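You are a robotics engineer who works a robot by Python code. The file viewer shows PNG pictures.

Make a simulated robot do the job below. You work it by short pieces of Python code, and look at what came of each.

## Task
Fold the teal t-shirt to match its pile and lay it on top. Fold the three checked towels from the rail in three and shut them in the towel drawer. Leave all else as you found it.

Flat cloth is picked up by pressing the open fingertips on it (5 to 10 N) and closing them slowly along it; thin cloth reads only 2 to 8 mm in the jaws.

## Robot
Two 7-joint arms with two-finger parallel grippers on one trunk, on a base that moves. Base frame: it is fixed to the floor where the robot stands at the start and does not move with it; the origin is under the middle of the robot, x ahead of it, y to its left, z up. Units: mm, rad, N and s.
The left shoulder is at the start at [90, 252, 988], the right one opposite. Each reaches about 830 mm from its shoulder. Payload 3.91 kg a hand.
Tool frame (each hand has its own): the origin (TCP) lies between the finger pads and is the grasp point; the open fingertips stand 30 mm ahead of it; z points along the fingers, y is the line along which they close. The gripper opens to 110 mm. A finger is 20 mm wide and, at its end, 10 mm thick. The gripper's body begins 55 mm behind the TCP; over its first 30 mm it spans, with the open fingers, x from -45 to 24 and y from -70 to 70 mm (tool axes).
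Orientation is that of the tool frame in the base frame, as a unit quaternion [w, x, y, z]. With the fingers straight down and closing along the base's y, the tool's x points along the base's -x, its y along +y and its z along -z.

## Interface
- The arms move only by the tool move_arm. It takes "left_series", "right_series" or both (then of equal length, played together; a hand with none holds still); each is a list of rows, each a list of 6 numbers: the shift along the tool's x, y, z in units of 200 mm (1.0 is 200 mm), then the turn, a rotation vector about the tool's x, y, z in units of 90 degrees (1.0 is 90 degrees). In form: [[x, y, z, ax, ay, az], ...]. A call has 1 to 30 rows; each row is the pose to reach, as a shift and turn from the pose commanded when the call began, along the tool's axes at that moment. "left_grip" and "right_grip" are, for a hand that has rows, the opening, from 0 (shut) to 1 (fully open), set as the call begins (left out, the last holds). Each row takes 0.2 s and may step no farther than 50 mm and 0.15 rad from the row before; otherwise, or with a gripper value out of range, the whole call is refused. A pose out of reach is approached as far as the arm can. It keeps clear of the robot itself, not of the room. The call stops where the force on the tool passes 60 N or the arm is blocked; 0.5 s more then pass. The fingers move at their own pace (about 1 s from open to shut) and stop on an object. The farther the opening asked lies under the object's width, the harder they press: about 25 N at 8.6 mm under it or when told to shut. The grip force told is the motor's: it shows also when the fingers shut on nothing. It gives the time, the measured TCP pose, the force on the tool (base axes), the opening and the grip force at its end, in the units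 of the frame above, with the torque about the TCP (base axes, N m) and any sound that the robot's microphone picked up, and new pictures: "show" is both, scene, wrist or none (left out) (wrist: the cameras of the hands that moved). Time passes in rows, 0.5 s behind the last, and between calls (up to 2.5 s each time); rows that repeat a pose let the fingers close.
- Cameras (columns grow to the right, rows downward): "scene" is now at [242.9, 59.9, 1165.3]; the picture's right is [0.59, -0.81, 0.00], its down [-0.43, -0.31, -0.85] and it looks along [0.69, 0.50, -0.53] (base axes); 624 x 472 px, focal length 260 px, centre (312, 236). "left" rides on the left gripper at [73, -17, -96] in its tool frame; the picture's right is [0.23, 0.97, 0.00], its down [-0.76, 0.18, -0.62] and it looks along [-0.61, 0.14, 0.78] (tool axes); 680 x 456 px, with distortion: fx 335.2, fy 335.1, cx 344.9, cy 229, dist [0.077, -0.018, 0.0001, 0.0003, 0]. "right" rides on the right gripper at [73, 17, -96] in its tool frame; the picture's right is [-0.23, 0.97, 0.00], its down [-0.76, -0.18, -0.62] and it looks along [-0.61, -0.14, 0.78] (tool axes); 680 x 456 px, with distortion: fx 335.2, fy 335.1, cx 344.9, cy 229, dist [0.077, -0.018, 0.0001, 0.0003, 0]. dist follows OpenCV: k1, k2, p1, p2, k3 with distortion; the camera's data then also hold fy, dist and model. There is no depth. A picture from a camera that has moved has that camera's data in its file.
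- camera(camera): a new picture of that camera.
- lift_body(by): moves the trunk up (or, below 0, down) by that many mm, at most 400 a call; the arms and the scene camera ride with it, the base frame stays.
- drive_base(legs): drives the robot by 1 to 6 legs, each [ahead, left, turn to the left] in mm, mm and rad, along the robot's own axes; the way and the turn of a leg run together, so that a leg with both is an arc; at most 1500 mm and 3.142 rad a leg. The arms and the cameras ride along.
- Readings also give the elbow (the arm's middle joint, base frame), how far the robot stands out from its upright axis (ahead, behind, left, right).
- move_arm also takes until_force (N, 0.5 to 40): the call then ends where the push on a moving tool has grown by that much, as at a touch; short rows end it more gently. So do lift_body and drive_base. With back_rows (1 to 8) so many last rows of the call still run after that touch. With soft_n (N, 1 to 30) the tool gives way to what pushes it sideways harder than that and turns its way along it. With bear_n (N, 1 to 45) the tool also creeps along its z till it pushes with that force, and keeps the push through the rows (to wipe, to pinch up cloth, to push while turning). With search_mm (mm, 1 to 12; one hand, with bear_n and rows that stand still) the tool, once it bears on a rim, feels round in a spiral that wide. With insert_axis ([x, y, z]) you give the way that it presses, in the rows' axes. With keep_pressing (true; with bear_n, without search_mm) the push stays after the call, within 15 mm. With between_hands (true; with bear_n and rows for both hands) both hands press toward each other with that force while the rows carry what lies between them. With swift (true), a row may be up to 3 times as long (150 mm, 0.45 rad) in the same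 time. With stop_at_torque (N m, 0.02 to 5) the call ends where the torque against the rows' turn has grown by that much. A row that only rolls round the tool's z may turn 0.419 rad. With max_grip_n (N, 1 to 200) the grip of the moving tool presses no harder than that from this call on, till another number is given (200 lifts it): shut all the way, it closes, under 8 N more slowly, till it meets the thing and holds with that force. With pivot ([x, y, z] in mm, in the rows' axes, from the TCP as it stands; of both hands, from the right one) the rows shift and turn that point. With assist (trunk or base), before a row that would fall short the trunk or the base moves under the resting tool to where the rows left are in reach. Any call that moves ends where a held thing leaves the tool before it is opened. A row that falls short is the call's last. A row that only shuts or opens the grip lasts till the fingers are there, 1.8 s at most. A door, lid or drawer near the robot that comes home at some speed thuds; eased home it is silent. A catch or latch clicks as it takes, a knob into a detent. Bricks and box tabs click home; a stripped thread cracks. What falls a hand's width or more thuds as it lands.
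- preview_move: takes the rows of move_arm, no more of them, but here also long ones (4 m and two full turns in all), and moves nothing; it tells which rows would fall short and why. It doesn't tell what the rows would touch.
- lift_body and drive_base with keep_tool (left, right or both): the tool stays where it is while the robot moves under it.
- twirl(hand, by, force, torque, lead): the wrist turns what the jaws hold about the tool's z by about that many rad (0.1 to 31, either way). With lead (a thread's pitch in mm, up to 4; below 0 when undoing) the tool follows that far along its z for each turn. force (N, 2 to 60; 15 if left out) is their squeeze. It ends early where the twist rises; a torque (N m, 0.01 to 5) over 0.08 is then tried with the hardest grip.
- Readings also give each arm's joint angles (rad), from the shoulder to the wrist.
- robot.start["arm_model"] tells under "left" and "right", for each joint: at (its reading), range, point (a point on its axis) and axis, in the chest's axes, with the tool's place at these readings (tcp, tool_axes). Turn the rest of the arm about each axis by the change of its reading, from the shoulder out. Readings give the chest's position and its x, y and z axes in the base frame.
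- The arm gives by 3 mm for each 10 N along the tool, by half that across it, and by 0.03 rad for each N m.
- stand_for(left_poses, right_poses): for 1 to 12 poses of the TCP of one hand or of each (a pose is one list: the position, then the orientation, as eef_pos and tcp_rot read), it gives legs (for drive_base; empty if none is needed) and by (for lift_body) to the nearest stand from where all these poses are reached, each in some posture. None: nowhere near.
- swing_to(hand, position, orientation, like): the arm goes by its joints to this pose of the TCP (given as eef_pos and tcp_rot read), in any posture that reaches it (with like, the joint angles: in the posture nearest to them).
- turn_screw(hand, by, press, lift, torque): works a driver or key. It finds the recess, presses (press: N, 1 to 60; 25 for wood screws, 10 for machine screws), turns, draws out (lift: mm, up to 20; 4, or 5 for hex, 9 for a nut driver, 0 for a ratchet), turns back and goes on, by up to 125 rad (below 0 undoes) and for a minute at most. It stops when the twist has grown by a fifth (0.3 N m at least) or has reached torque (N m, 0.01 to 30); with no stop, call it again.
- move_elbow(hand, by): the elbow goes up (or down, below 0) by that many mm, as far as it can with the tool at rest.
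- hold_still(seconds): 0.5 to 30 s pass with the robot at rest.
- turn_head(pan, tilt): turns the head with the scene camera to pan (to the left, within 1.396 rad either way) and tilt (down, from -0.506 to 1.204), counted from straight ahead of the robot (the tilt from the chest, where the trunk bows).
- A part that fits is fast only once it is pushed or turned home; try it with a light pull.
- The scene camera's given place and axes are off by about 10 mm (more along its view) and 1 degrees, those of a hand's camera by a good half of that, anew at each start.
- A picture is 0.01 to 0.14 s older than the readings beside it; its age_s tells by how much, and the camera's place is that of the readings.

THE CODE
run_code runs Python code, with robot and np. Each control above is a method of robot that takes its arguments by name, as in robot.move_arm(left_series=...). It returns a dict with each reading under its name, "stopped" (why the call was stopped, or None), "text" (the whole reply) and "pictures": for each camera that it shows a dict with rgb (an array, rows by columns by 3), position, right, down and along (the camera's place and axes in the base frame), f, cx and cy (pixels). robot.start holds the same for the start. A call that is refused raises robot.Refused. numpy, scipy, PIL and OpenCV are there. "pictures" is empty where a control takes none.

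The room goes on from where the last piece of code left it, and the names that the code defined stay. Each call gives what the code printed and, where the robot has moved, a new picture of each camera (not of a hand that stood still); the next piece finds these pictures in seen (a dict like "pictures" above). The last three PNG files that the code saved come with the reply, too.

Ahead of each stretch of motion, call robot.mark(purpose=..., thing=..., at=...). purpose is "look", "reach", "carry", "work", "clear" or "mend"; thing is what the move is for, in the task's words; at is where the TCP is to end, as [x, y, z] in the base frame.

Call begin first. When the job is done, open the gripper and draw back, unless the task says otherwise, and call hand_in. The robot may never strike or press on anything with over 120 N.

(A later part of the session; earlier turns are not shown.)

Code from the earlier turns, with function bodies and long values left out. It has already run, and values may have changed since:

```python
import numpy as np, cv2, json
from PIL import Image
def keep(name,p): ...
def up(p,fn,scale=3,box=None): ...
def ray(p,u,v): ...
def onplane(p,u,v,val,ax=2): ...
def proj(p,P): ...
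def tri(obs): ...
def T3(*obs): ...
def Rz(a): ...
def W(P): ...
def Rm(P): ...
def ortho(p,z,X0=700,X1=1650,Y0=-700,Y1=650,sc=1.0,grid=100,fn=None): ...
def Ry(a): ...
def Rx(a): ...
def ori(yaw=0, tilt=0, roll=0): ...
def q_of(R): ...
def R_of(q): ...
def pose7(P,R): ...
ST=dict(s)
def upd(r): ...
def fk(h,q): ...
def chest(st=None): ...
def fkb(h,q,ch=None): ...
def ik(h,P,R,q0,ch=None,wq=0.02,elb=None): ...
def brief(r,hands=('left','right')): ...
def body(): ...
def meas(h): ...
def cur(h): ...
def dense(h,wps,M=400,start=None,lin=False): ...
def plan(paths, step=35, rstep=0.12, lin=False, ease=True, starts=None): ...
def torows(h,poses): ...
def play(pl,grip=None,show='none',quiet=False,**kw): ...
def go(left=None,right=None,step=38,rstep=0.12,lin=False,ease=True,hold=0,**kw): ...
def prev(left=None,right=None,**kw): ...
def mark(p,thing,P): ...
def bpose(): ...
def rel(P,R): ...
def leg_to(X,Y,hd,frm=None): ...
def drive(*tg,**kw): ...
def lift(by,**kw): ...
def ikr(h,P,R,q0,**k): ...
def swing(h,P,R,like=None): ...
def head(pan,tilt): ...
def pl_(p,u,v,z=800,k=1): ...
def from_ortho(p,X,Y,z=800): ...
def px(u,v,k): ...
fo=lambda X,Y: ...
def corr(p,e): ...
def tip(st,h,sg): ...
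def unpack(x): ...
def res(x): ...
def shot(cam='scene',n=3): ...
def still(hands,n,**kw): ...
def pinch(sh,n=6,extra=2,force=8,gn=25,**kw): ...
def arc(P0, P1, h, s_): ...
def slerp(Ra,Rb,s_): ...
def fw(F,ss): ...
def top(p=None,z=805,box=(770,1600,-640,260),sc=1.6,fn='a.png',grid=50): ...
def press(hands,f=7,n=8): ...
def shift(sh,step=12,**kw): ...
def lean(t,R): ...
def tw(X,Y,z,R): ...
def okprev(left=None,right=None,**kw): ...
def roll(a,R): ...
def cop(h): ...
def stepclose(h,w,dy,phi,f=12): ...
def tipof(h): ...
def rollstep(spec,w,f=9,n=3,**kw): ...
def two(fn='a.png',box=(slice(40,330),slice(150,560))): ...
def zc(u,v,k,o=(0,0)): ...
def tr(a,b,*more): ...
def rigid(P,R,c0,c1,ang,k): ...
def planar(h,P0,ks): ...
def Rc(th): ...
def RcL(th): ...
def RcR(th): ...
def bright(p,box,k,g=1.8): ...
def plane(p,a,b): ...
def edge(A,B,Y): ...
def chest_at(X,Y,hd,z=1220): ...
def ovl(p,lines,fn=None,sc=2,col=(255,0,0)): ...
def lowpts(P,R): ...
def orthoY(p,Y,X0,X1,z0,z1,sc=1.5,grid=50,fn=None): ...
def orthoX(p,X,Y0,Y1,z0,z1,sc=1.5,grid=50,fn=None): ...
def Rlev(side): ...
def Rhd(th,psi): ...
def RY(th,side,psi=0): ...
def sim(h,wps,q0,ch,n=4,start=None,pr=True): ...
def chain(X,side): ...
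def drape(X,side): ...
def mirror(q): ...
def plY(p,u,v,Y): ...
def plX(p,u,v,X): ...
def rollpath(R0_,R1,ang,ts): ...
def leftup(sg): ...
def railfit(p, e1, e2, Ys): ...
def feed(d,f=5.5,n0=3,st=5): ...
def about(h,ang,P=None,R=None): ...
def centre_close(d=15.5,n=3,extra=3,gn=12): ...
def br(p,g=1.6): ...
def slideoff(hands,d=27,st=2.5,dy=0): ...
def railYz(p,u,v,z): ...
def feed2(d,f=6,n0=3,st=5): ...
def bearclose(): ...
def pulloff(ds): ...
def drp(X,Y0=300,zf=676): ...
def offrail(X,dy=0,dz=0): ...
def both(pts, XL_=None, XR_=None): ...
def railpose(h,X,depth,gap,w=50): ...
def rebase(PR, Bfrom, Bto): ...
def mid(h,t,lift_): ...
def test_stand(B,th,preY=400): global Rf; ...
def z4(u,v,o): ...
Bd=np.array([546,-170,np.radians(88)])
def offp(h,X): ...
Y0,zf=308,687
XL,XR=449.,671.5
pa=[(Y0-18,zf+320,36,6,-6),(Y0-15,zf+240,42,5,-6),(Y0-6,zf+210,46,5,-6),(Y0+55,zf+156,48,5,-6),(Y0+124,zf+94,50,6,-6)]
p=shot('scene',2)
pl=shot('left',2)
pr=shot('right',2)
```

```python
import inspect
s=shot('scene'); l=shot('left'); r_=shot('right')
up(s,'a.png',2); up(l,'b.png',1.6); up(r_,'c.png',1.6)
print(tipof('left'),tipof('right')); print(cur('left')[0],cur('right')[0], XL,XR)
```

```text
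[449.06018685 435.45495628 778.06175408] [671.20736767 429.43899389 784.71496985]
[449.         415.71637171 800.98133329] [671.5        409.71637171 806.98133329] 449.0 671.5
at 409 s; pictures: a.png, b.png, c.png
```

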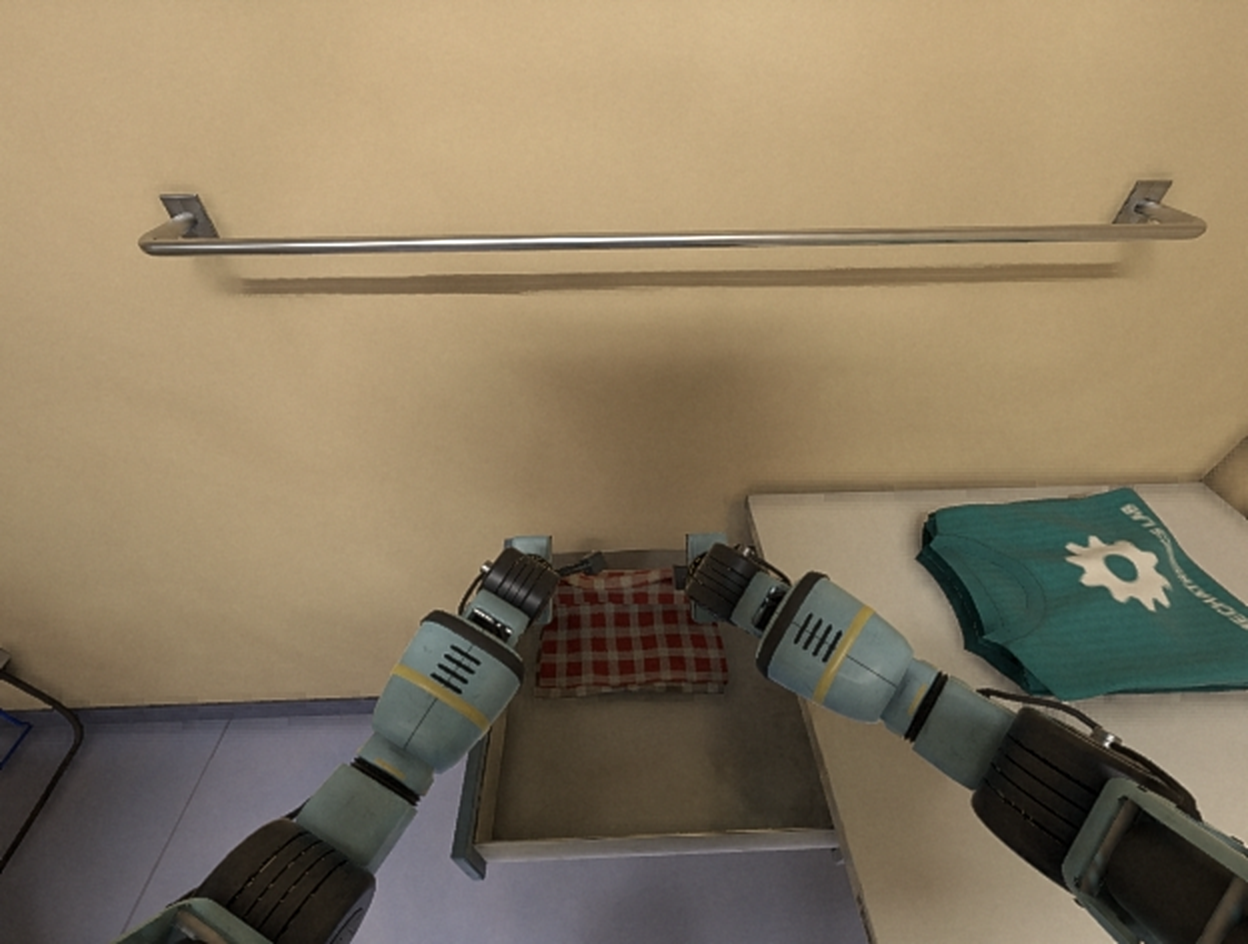

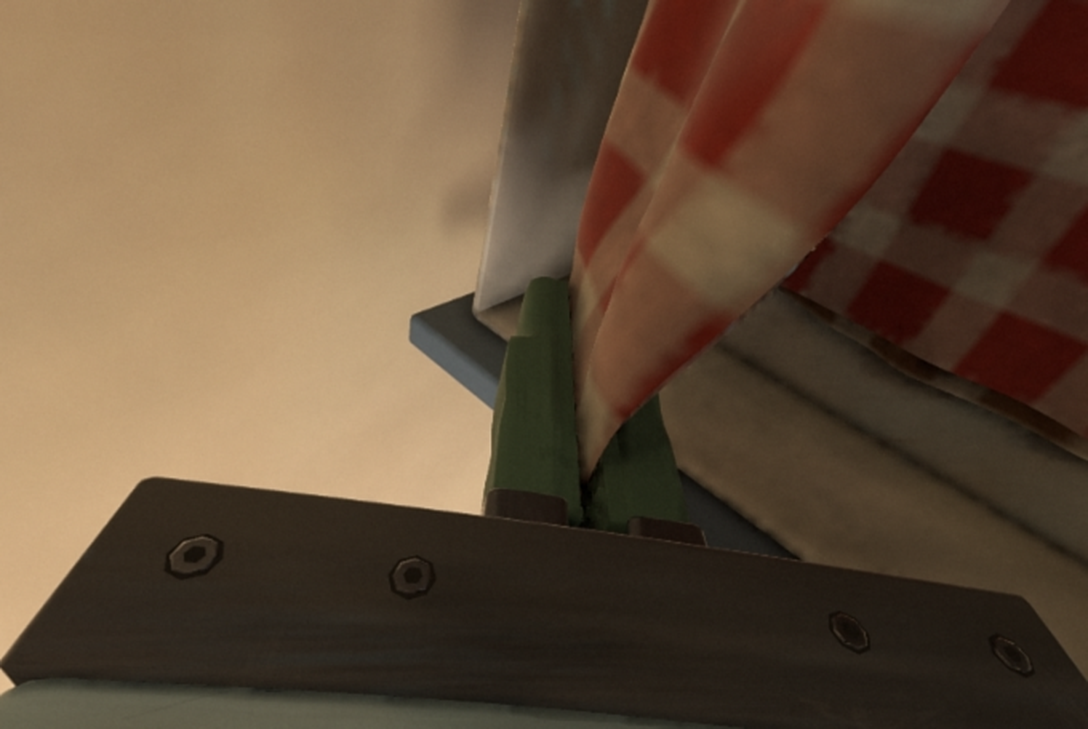

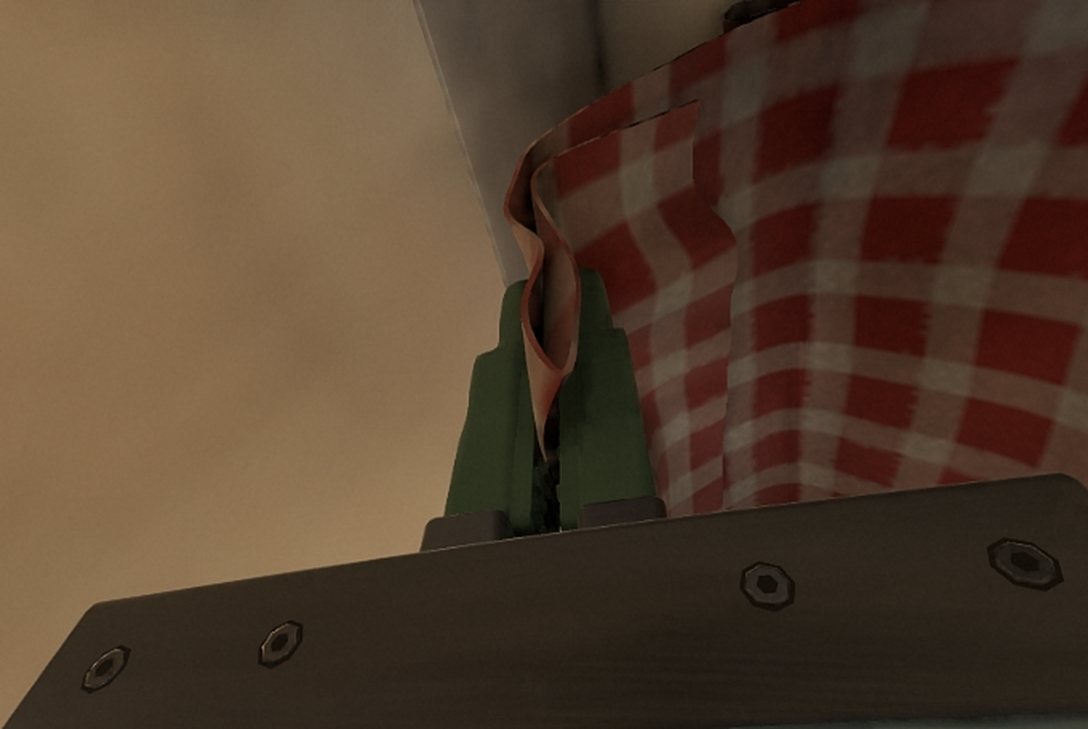

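```python
pb=[(429,765,50,6,-5),(409,740,50,6,-4),(381,721,50,6,-3),(362,713,50,6,-3)]
okprev(**both(pb),step=11)
mark('work','red checked towel',both(pb)['right'][-1][0])
r=go(**both(pb),step=11)
s=shot('scene'); l=shot('left'); r_=shot('right')
up(s,'a.png',4,(200,220,440,440)); up(l,'b.png',1.6); up(r_,'c.png',1.6)
print(tipof('left'),tipof('right'))
```

```text
t 411.5 stopped: None
  left room [449.2 346.2 735. ] F [-0.  -0.1 -0.1] w 3.0 g 19.3 q [ 0.41  0.03 -0.5   1.31 -0.27 -0.91  2.24] elb [305. -45. 931.]
  right room [672.1 339.7 737.5] F [-0.2 -0.1  0.4] w 2.9 g 4.1 q [ 0.71  0.3  -1.12  1.31 -0.02 -0.94 -0.45] elb [882.   9. 974.]
  ! left joints allow a turn about the tool's z of: [6.283, -0.524]
  ! right joints allow a turn about the tool's z of: [2.094, -3.665]
  ! stops so far: 1
[449.16403522 365.53438739 712.09650271] [671.94349011 358.99977253 714.56433359]
at 412 s; pictures: scene, right, left, a.png, b.png, c.png
```

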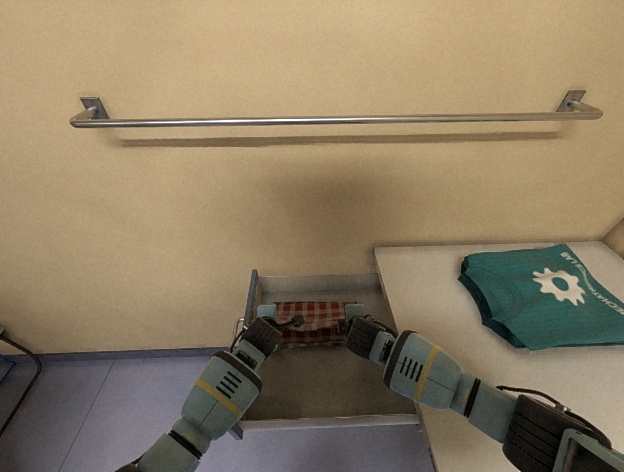

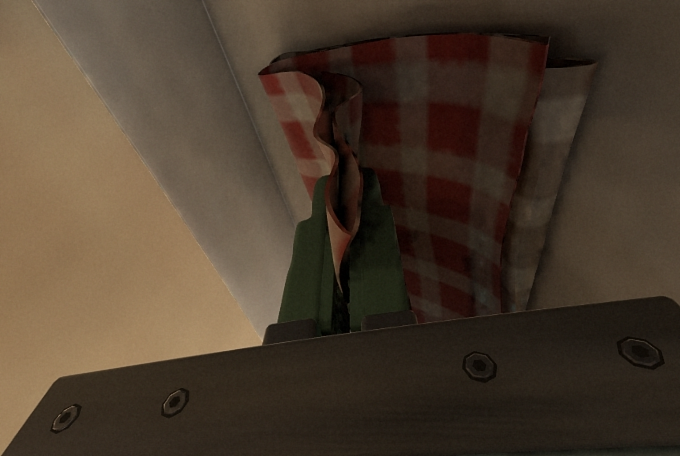

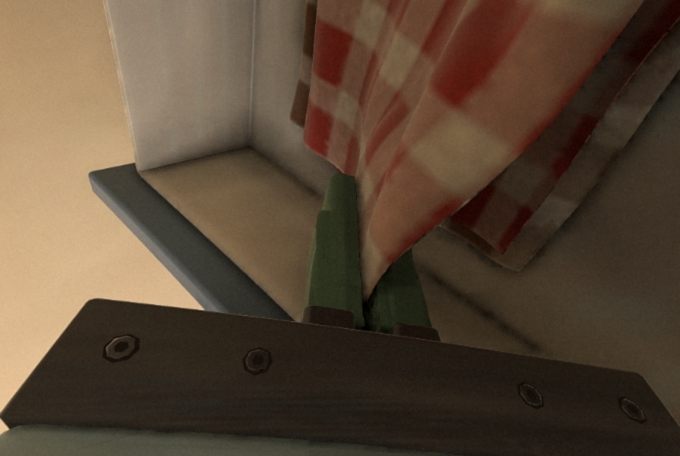

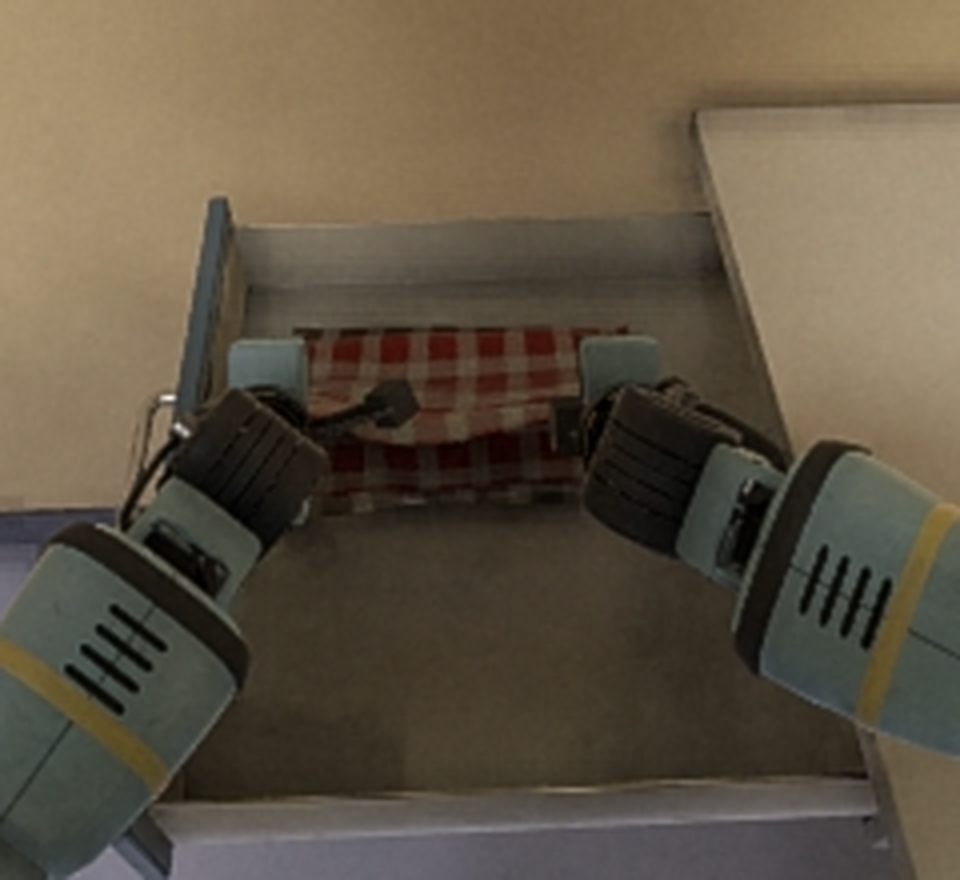

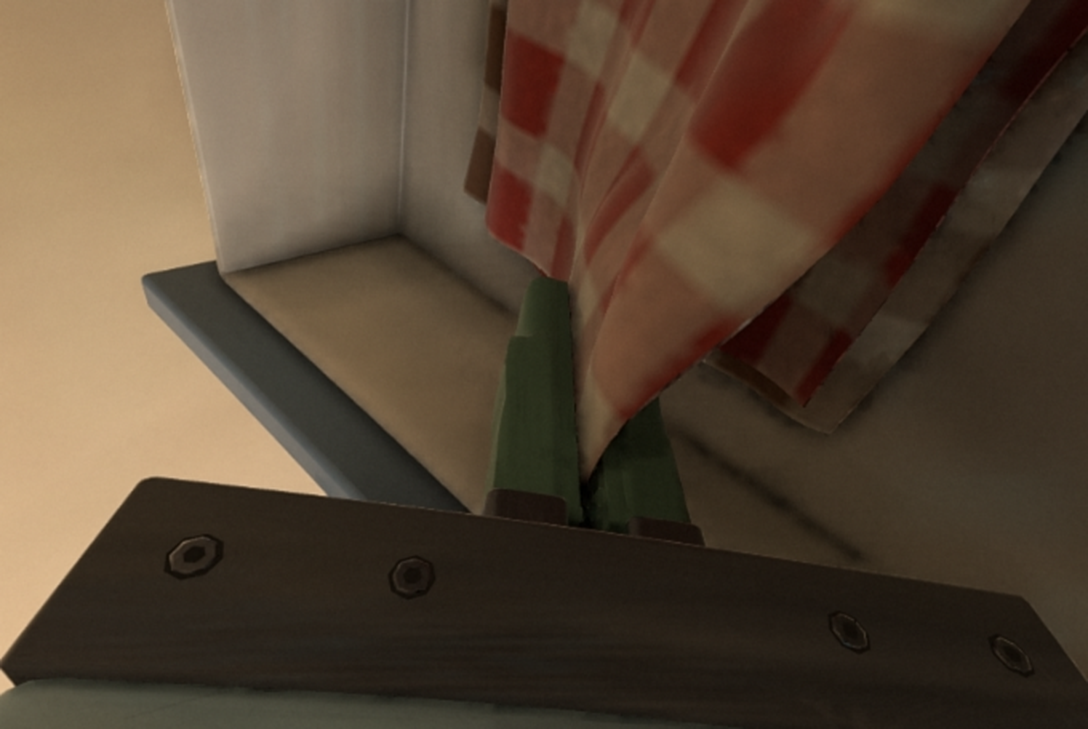

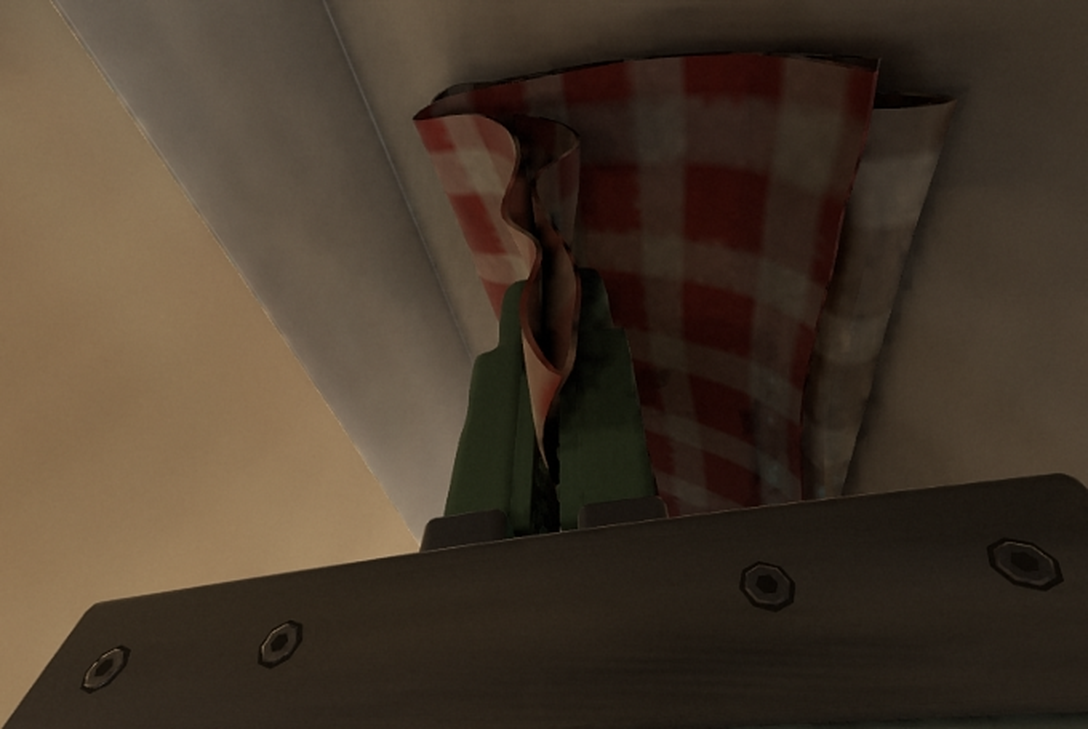

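```python
r_=shot('right',5)
up(br(r_,1.8),'a.png',5,(240,20,440,240))
for z in (690,):
    Image.fromarray(ortho(br(r_,1.8),z,560,760,260,500,4,20)).save('b.png')
    Image.fromarray(ortho(br(s,1.5),z,380,780,240,520,3,50)).save('c.png')
```

```text
at 412 s; pictures: a.png, b.png, c.png
```

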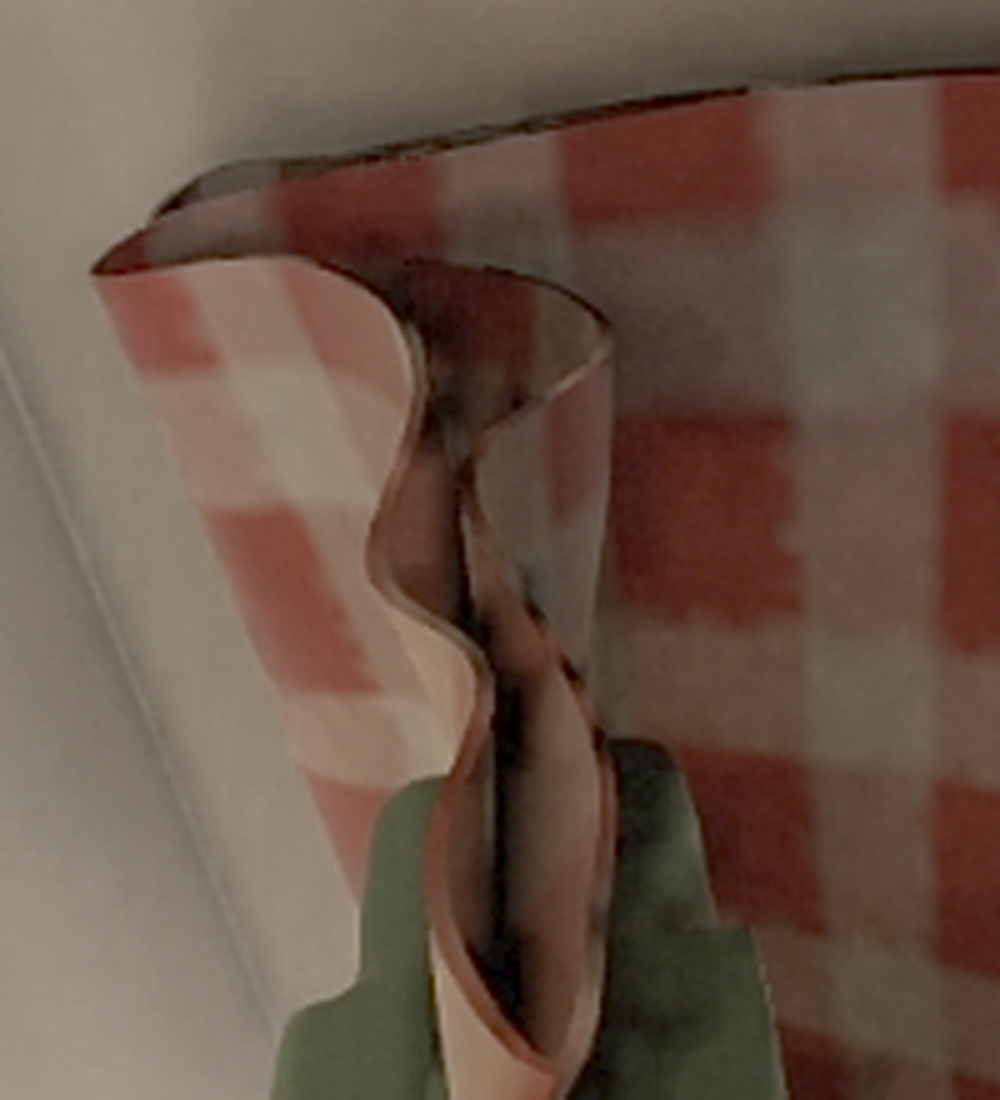

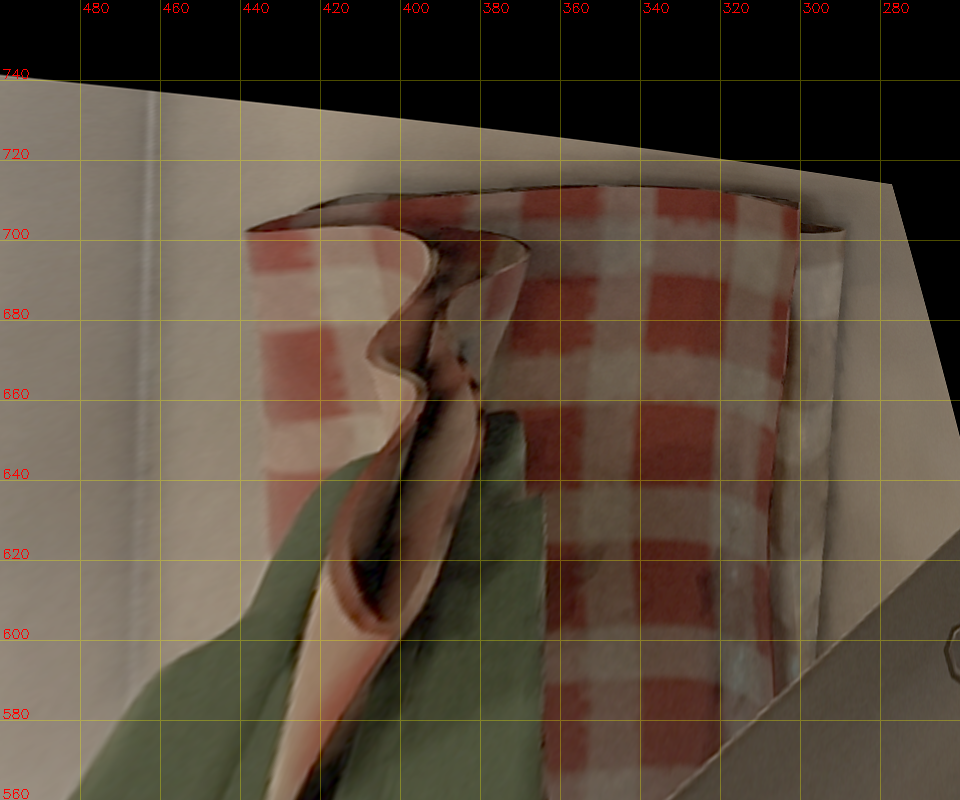

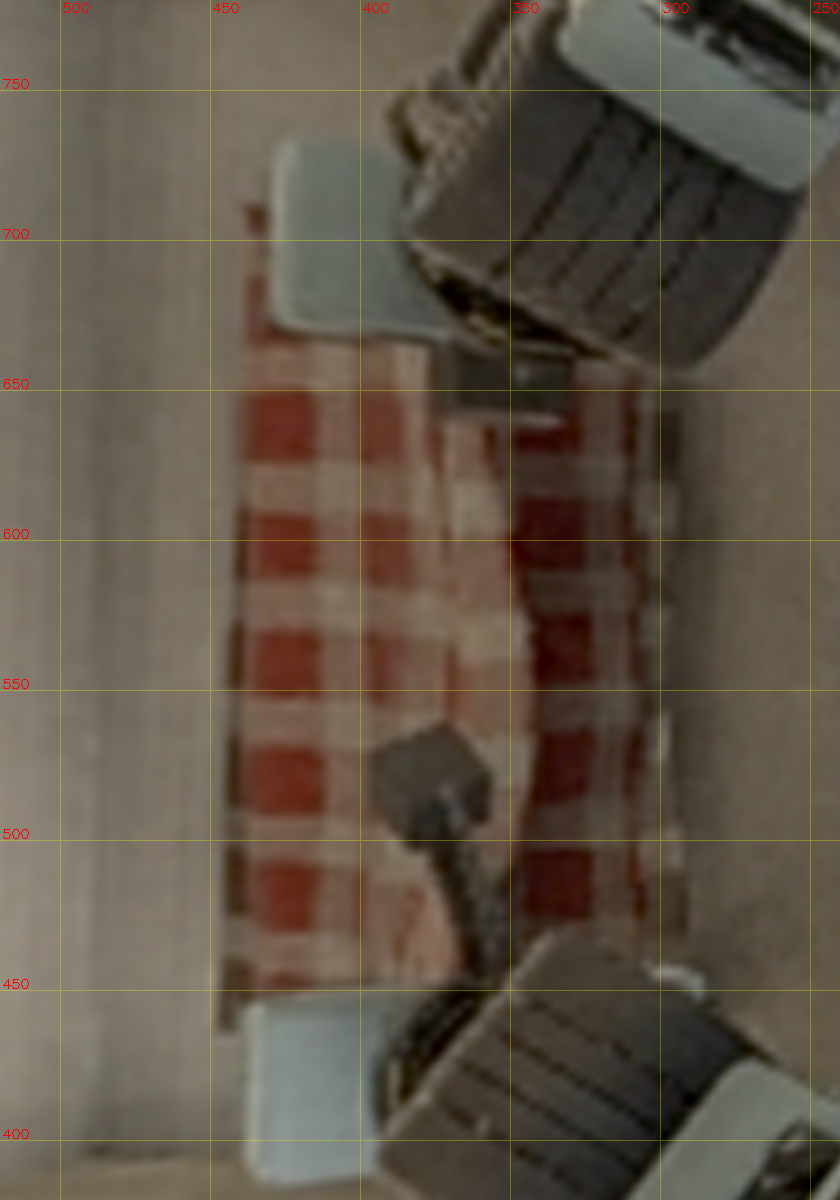

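```python
pb2=[(355,711,50,8,-3)]
mark('work','red checked towel',both(pb2)['right'][-1][0])
r=go(**both(pb2),step=6,quiet=True)
pc=[(331,715,52,8,-3),(298,719,54,8,-3),(274,733,56,8,-3),(257,800,56,6,-3)]
okprev(**both(pc),step=12)
mark('clear','red checked towel',both(pc)['right'][-1][0])
r=still(('left','right'),1,grip=26,quiet=True)
r=go(**both(pc),step=12)
s=shot('scene'); l=shot('left'); r_=shot('right')
up(br(s,1.3),'a.png',4,(200,220,440,440)); up(br(l,1.4),'b.png',1.6); up(br(r_,1.5),'c.png',1.6)
print(tipof('left'),tipof('right'))
```

```text
t 417.2 stopped: None
  left room [449.3 242.8 823.7] F [-0.1 -0.3 -0.1] w 26.0 g 0.0 q [ 0.19  0.08 -0.52  1.92 -0.24 -1.38  2.13] elb [ 286. -117.  916.]
  right room [671.2 236.6 826.2] F [ 0.1  0.1 -0.1] w 25.9 g 0.0 q [ 0.61  0.48 -1.08  1.92  0.08 -1.4  -0.47] elb [936. -28. 974.]
  ! left joints allow a turn about the tool's z of: [6.283, -0.349]
  ! right joints allow a turn about the tool's z of: [2.094, -3.84]
  ! stops so far: 1
[449.2819058  259.56809449 798.83932173] [671.21714419 253.32574939 801.30407305]
at 417 s; pictures: scene, right, left, a.png, b.png, c.png
```

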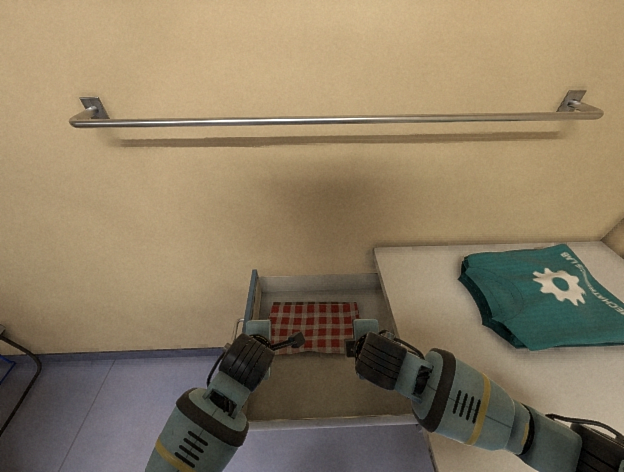

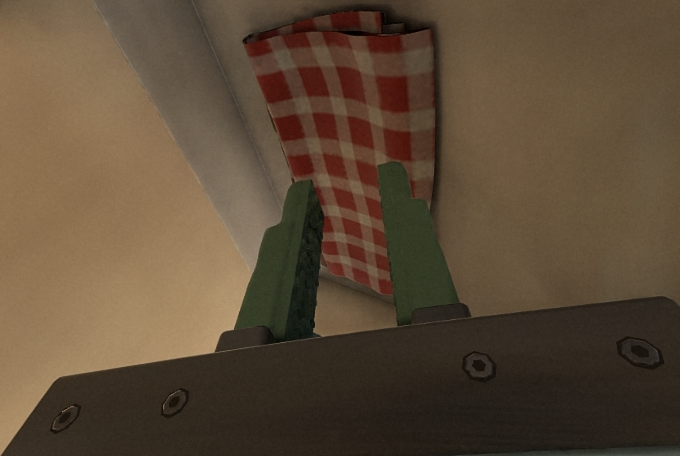

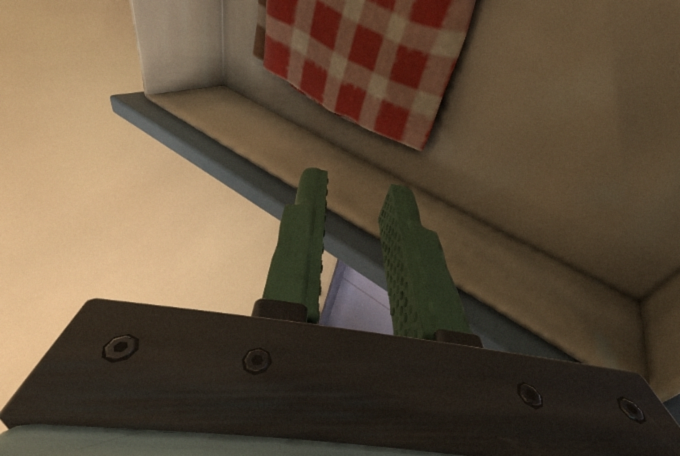

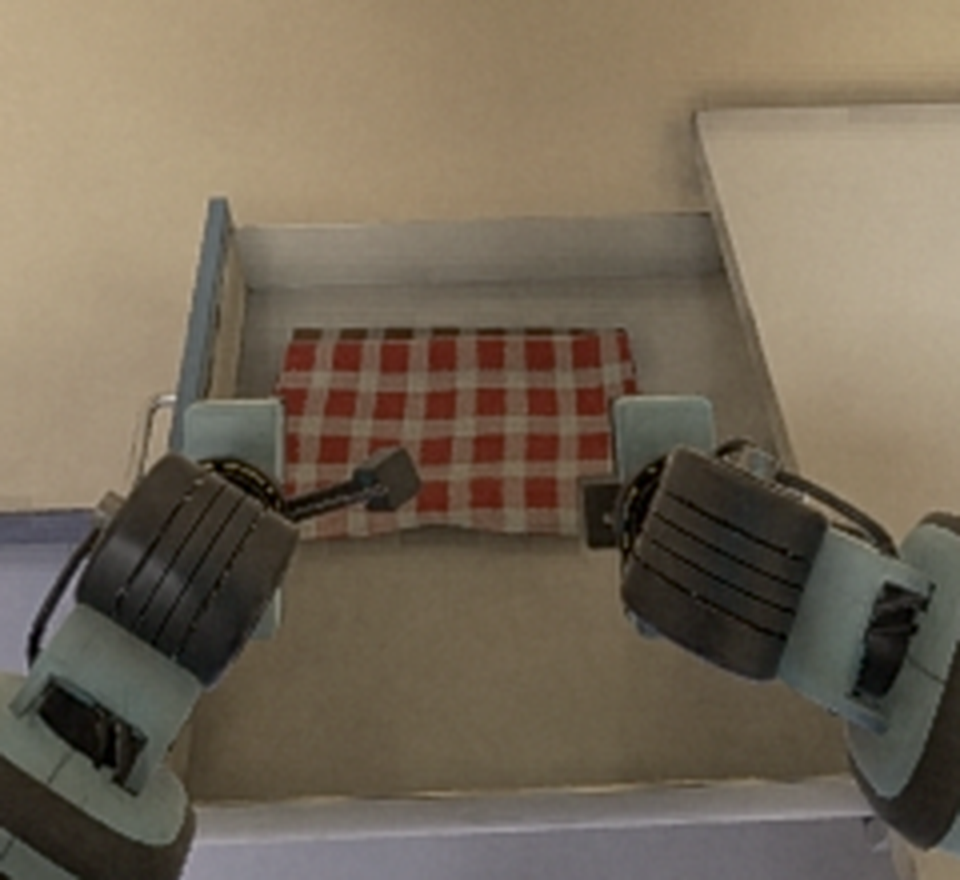

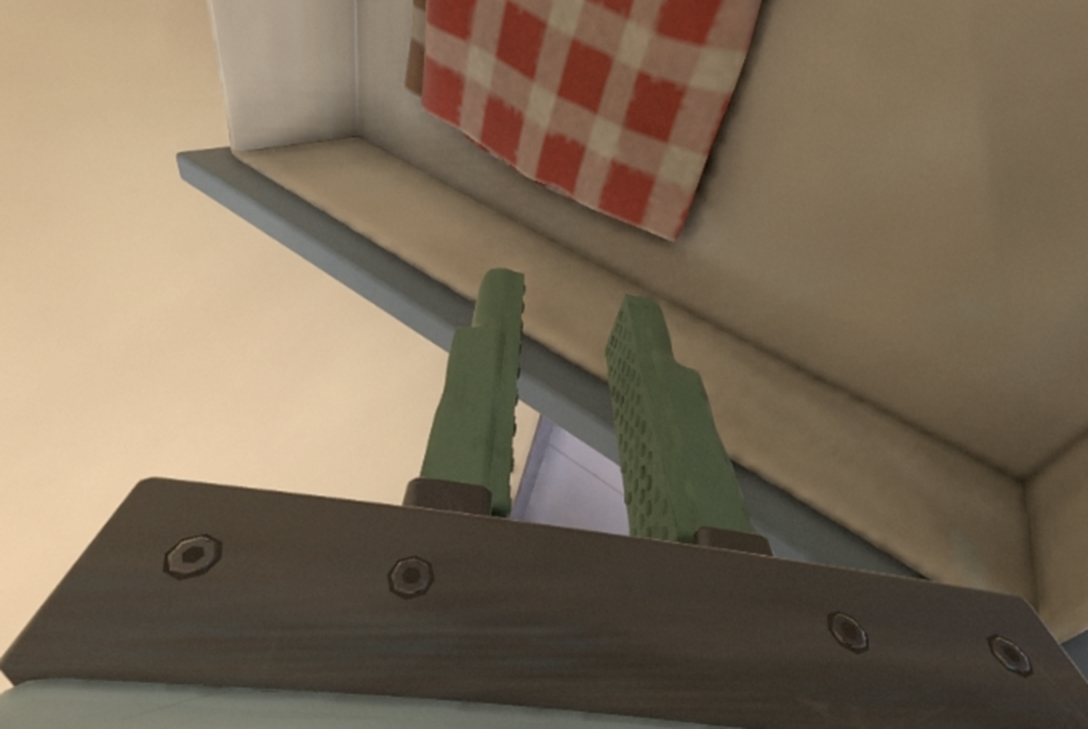

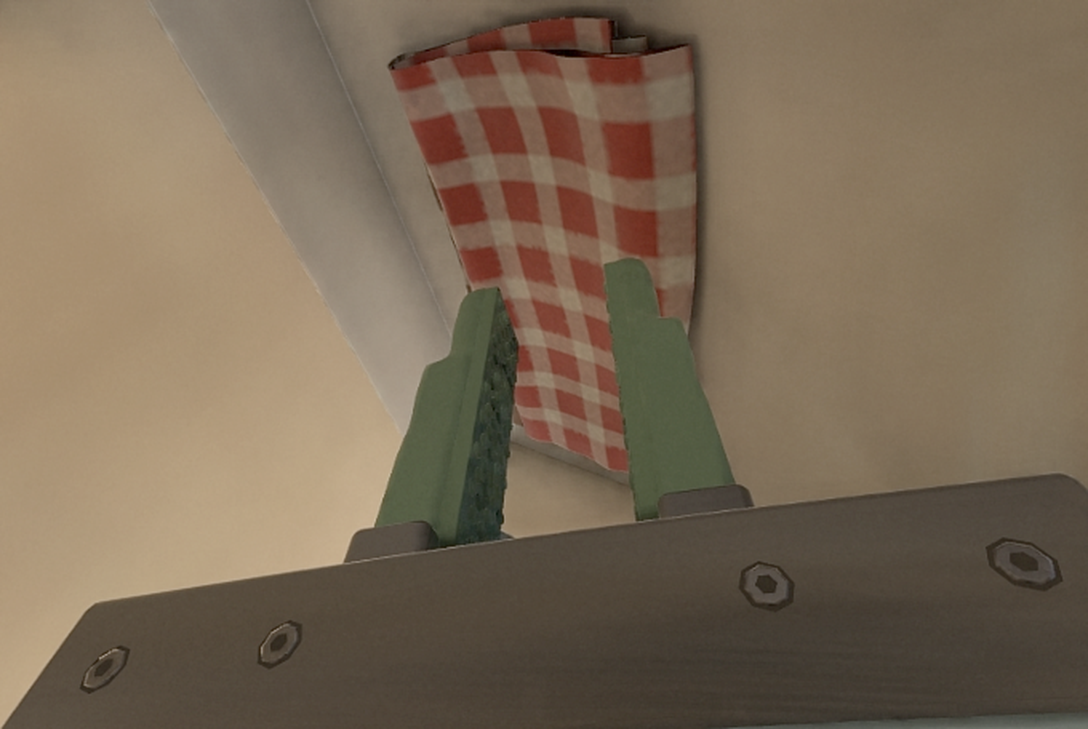

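```python
Image.fromarray(ortho(br(r_,1.6),695,400,760,240,500,3,20)).save('a.png')
Image.fromarray(ortho(br(s,1.5),695,380,780,240,520,3,50)).save('b.png')
Image.fromarray(ortho(br(l,1.5),695,380,600,240,500,3,20)).save('c.png')
```

```text
at 417 s; pictures: a.png, b.png, c.png
```

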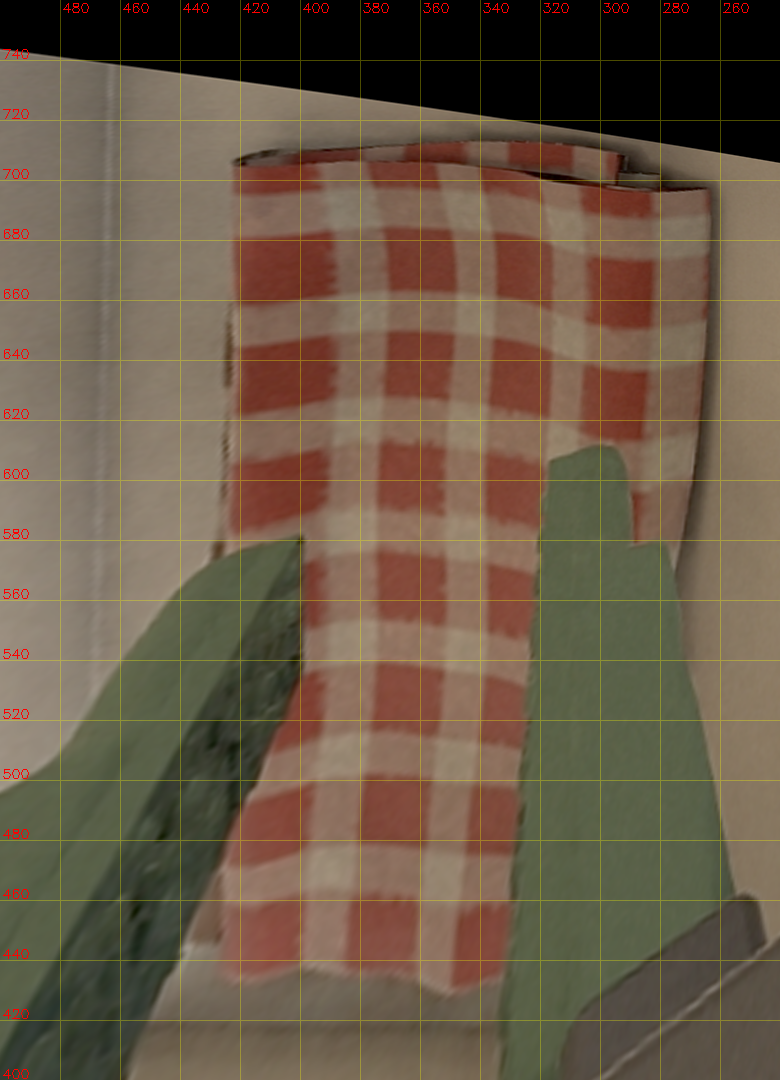

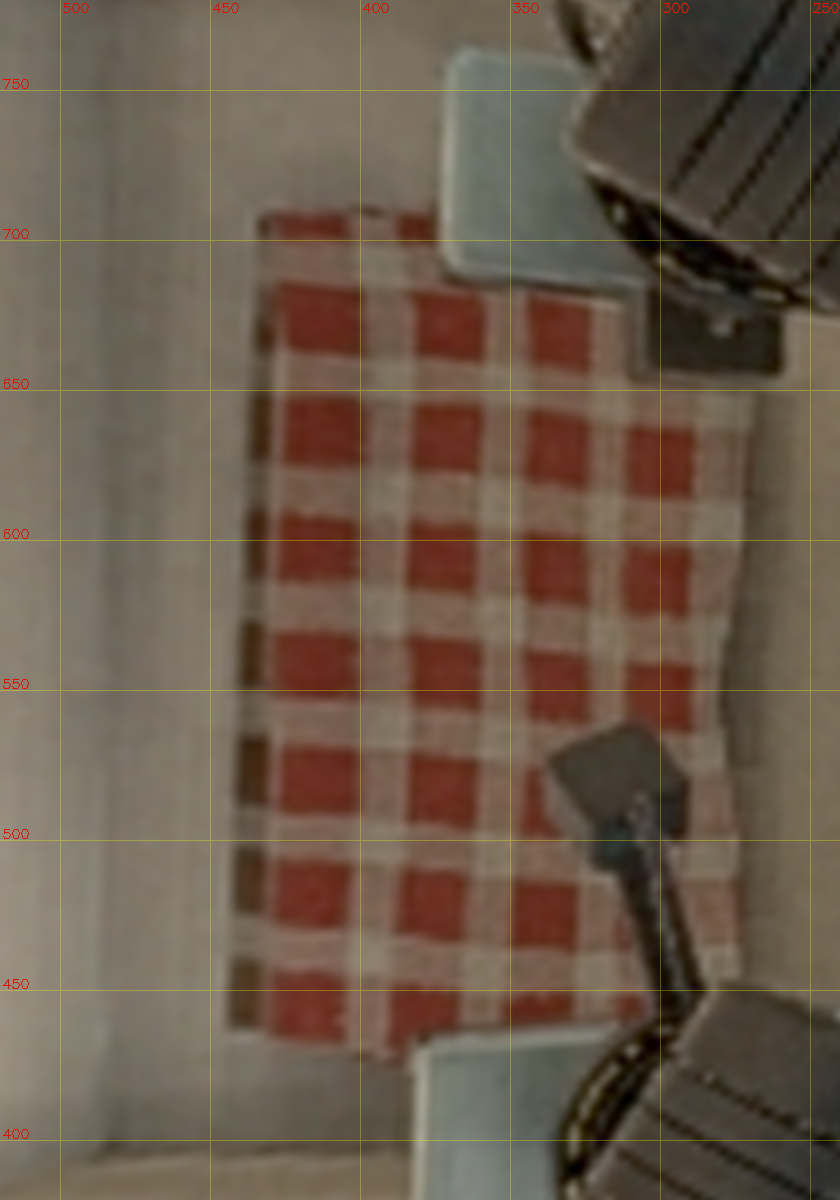

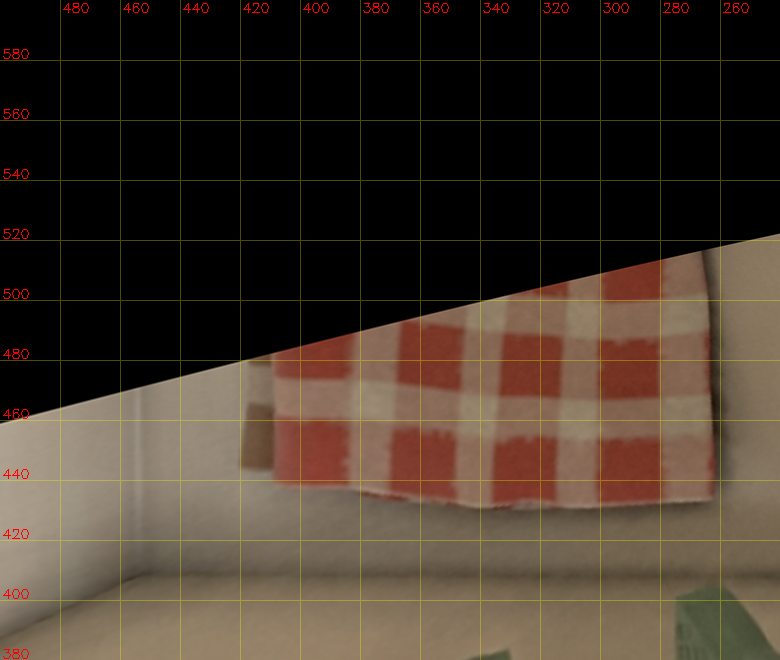

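```python
def RhdR(th,psi): return Ry(np.radians(th))@Rz(np.radians(psi))@Rlev('R')
ch=(np.array(ST['chest position']),np.array(ST['chest axes']).T)
qL=ST['left_joint angles']; qR=ST['right_joint angles']
for th,psi in ((25,40),(35,35),(40,30)):
    Rp=RhdR(th,psi); print(th,psi,Rp[:,2].round(2))
    wl=[tw(385,225,835,RY(52,'R',-15)),tw(325,185,795,Rp),tw(340,170,738,Rp),tw(500,170,738,Rp),tw(650,170,738,Rp),tw(783,170,738,Rp)]
    sim('left',wl,qL,ch,start=cur('left'))
print(robot.start['arm_model']['left'])
```

```text
25 40 [ 0.69  0.64 -0.32]
l [385. 225. 835.] [ 0.    0.37 -0.32  2.2   0.22 -1.18  2.01] 0.0 0.0 elb [ 185. -171.  935.] wr [ 328.   94. 1003.]
l [325. 185. 795.] [-0.03  1.   -0.68  1.8   0.21  0.26  1.67] 0.0 0.0 elb [  27. -155. 1053.] wr [172.  44. 866.]
l [340. 170. 738.] [-0.    0.87 -0.75  1.62  0.16  0.35  1.62] 0.0 0.0 elb [  57. -159. 1017.] wr [187.  29. 809.]
l [500. 170. 738.] [ 0.03  0.51 -0.78  1.67  0.06  0.04  1.48] 0.0 0.0 elb [ 152. -166.  948.] wr [347.  29. 809.]
l [650. 170. 738.] [ 0.05  0.11 -0.79  1.48 -0.09 -0.08  1.35] 0.0 0.0 elb [ 283. -167.  915.] wr [497.  29. 809.]
l [783. 170. 738.] [ 0.18 -0.22 -0.87  1.09 -1.49 -0.13  2.66] 0.0 0.0 elb [ 394. -130.  929.] wr [630.  29. 809.]
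35 35 [ 0.67  0.57 -0.47]
l [385. 225. 835.] [ 0.    0.37 -0.32  2.2   0.22 -1.18  2.01] 0.0 0.0 elb [ 185. -171.  935.] wr [ 328.   94. 1003.]
l [325. 185. 795.] [ 0.15  1.12 -0.88  1.89  0.35  0.08  1.54] 0.0 0.0 elb [   9. -122. 1083.] wr [177.  59. 898.]
l [340. 170. 738.] [ 0.13  0.98 -0.91  1.73  0.3   0.15  1.48] 0.0 0.0 elb [  35. -130. 1043.] wr [192.  44. 841.]
l [500. 170. 738.] [ 0.11  0.58 -0.86  1.77  0.15 -0.2   1.37] 0.0 0.0 elb [ 134. -141.  957.] wr [352.  44. 841.]
l [650. 170. 738.] [ 0.13  0.16 -0.87  1.58 -0.04 -0.35  1.31] 0.0 0.0 elb [ 268. -143.  916.] wr [502.  44. 841.]
l [783. 170. 738.] [ 0.15 -0.25 -0.8   1.2  -0.28 -0.29  1.28] 0.0 0.0 elb [ 402. -137.  931.] wr [635.  44. 841.]
40 30 [ 0.66  0.5  -0.56]
l [385. 225. 835.] [ 0.    0.37 -0.32  2.2   0.22 -1.18  2.01] 0.0 0.0 elb [ 185. -171.  935.] wr [ 328.   94. 1003.]
l [325. 185. 795.] [-0.02  1.02 -0.55  1.93  1.52 -0.28  0.25] 0.0 0.0 elb [  22. -150. 1059.] wr [179.  75. 917.]
l [340. 170. 738.] [-0.04  0.86 -0.57  1.77  1.65 -0.29 -0.03] 0.0 0.0 elb [  55. -165. 1020.] wr [194.  60. 860.]
l [500. 170. 738.] [-0.06  0.35 -0.49  1.81  0.76 -0.55  0.47] 0.0 0.0 elb [ 195. -194.  934.] wr [354.  60. 860.]
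l [650. 170. 738.] [-0.03 -0.06 -0.55  1.62  0.36 -0.59  0.53] 0.0 0.0 elb [ 333. -190.  919.] wr [504.  60. 860.]
l [783. 170. 738.] [ 0.07 -0.38 -0.59  1.25  0.05 -0.45  0.65] 0.0 0.0 elb [ 437. -159.  945.] wr [637.  60. 860.]
{'at': [1.98182, -0.30456, 1.38946, 2.32094, 1.64375, 1.7942, 1.14808], 'range': [[-1.15192, 2.96706], [-0.40143, 2.56563], [-2.56563, 2.56563], [0.03491, 2.51327], [-2.86234, 2.86234], [-2.00713, 2.00713], [-3.00197, 3.00197]], 'point': [[20.0, 182.0, 0.0], [20.0, 252.0, 0.0], [107.3, 222.1, 38.1], [317.0, 180.3, 135.3], [295.9, 280.5, 144.3], [201.6, 466.6, 133.3], [233.8, 466.6, 88.7]], 'axis': [[0.0, -1.0, 0.0], [-0.3995, 0.0, 0.9167], [-0.8745, 0.2999, -0.3812], [-0.4426, -0.1721, 0.8801], [0.4512, -0.8909, 0.0527], [-0.7407, -0.4067, -0.5348], [-0.5854, 0.0002, 0.8107]], 'slides': [False, False, False, False, False, False, False], 'tcp': [312.9, 466.6, -20.7], 'tool_axes': [[-0.8107, 0.0039, -0.5854], [0.0033, 1.0, 0.0021], [0.5854, -0.0002, -0.8107]]}
at 417 s; pictures: none, as the robot has not moved
```

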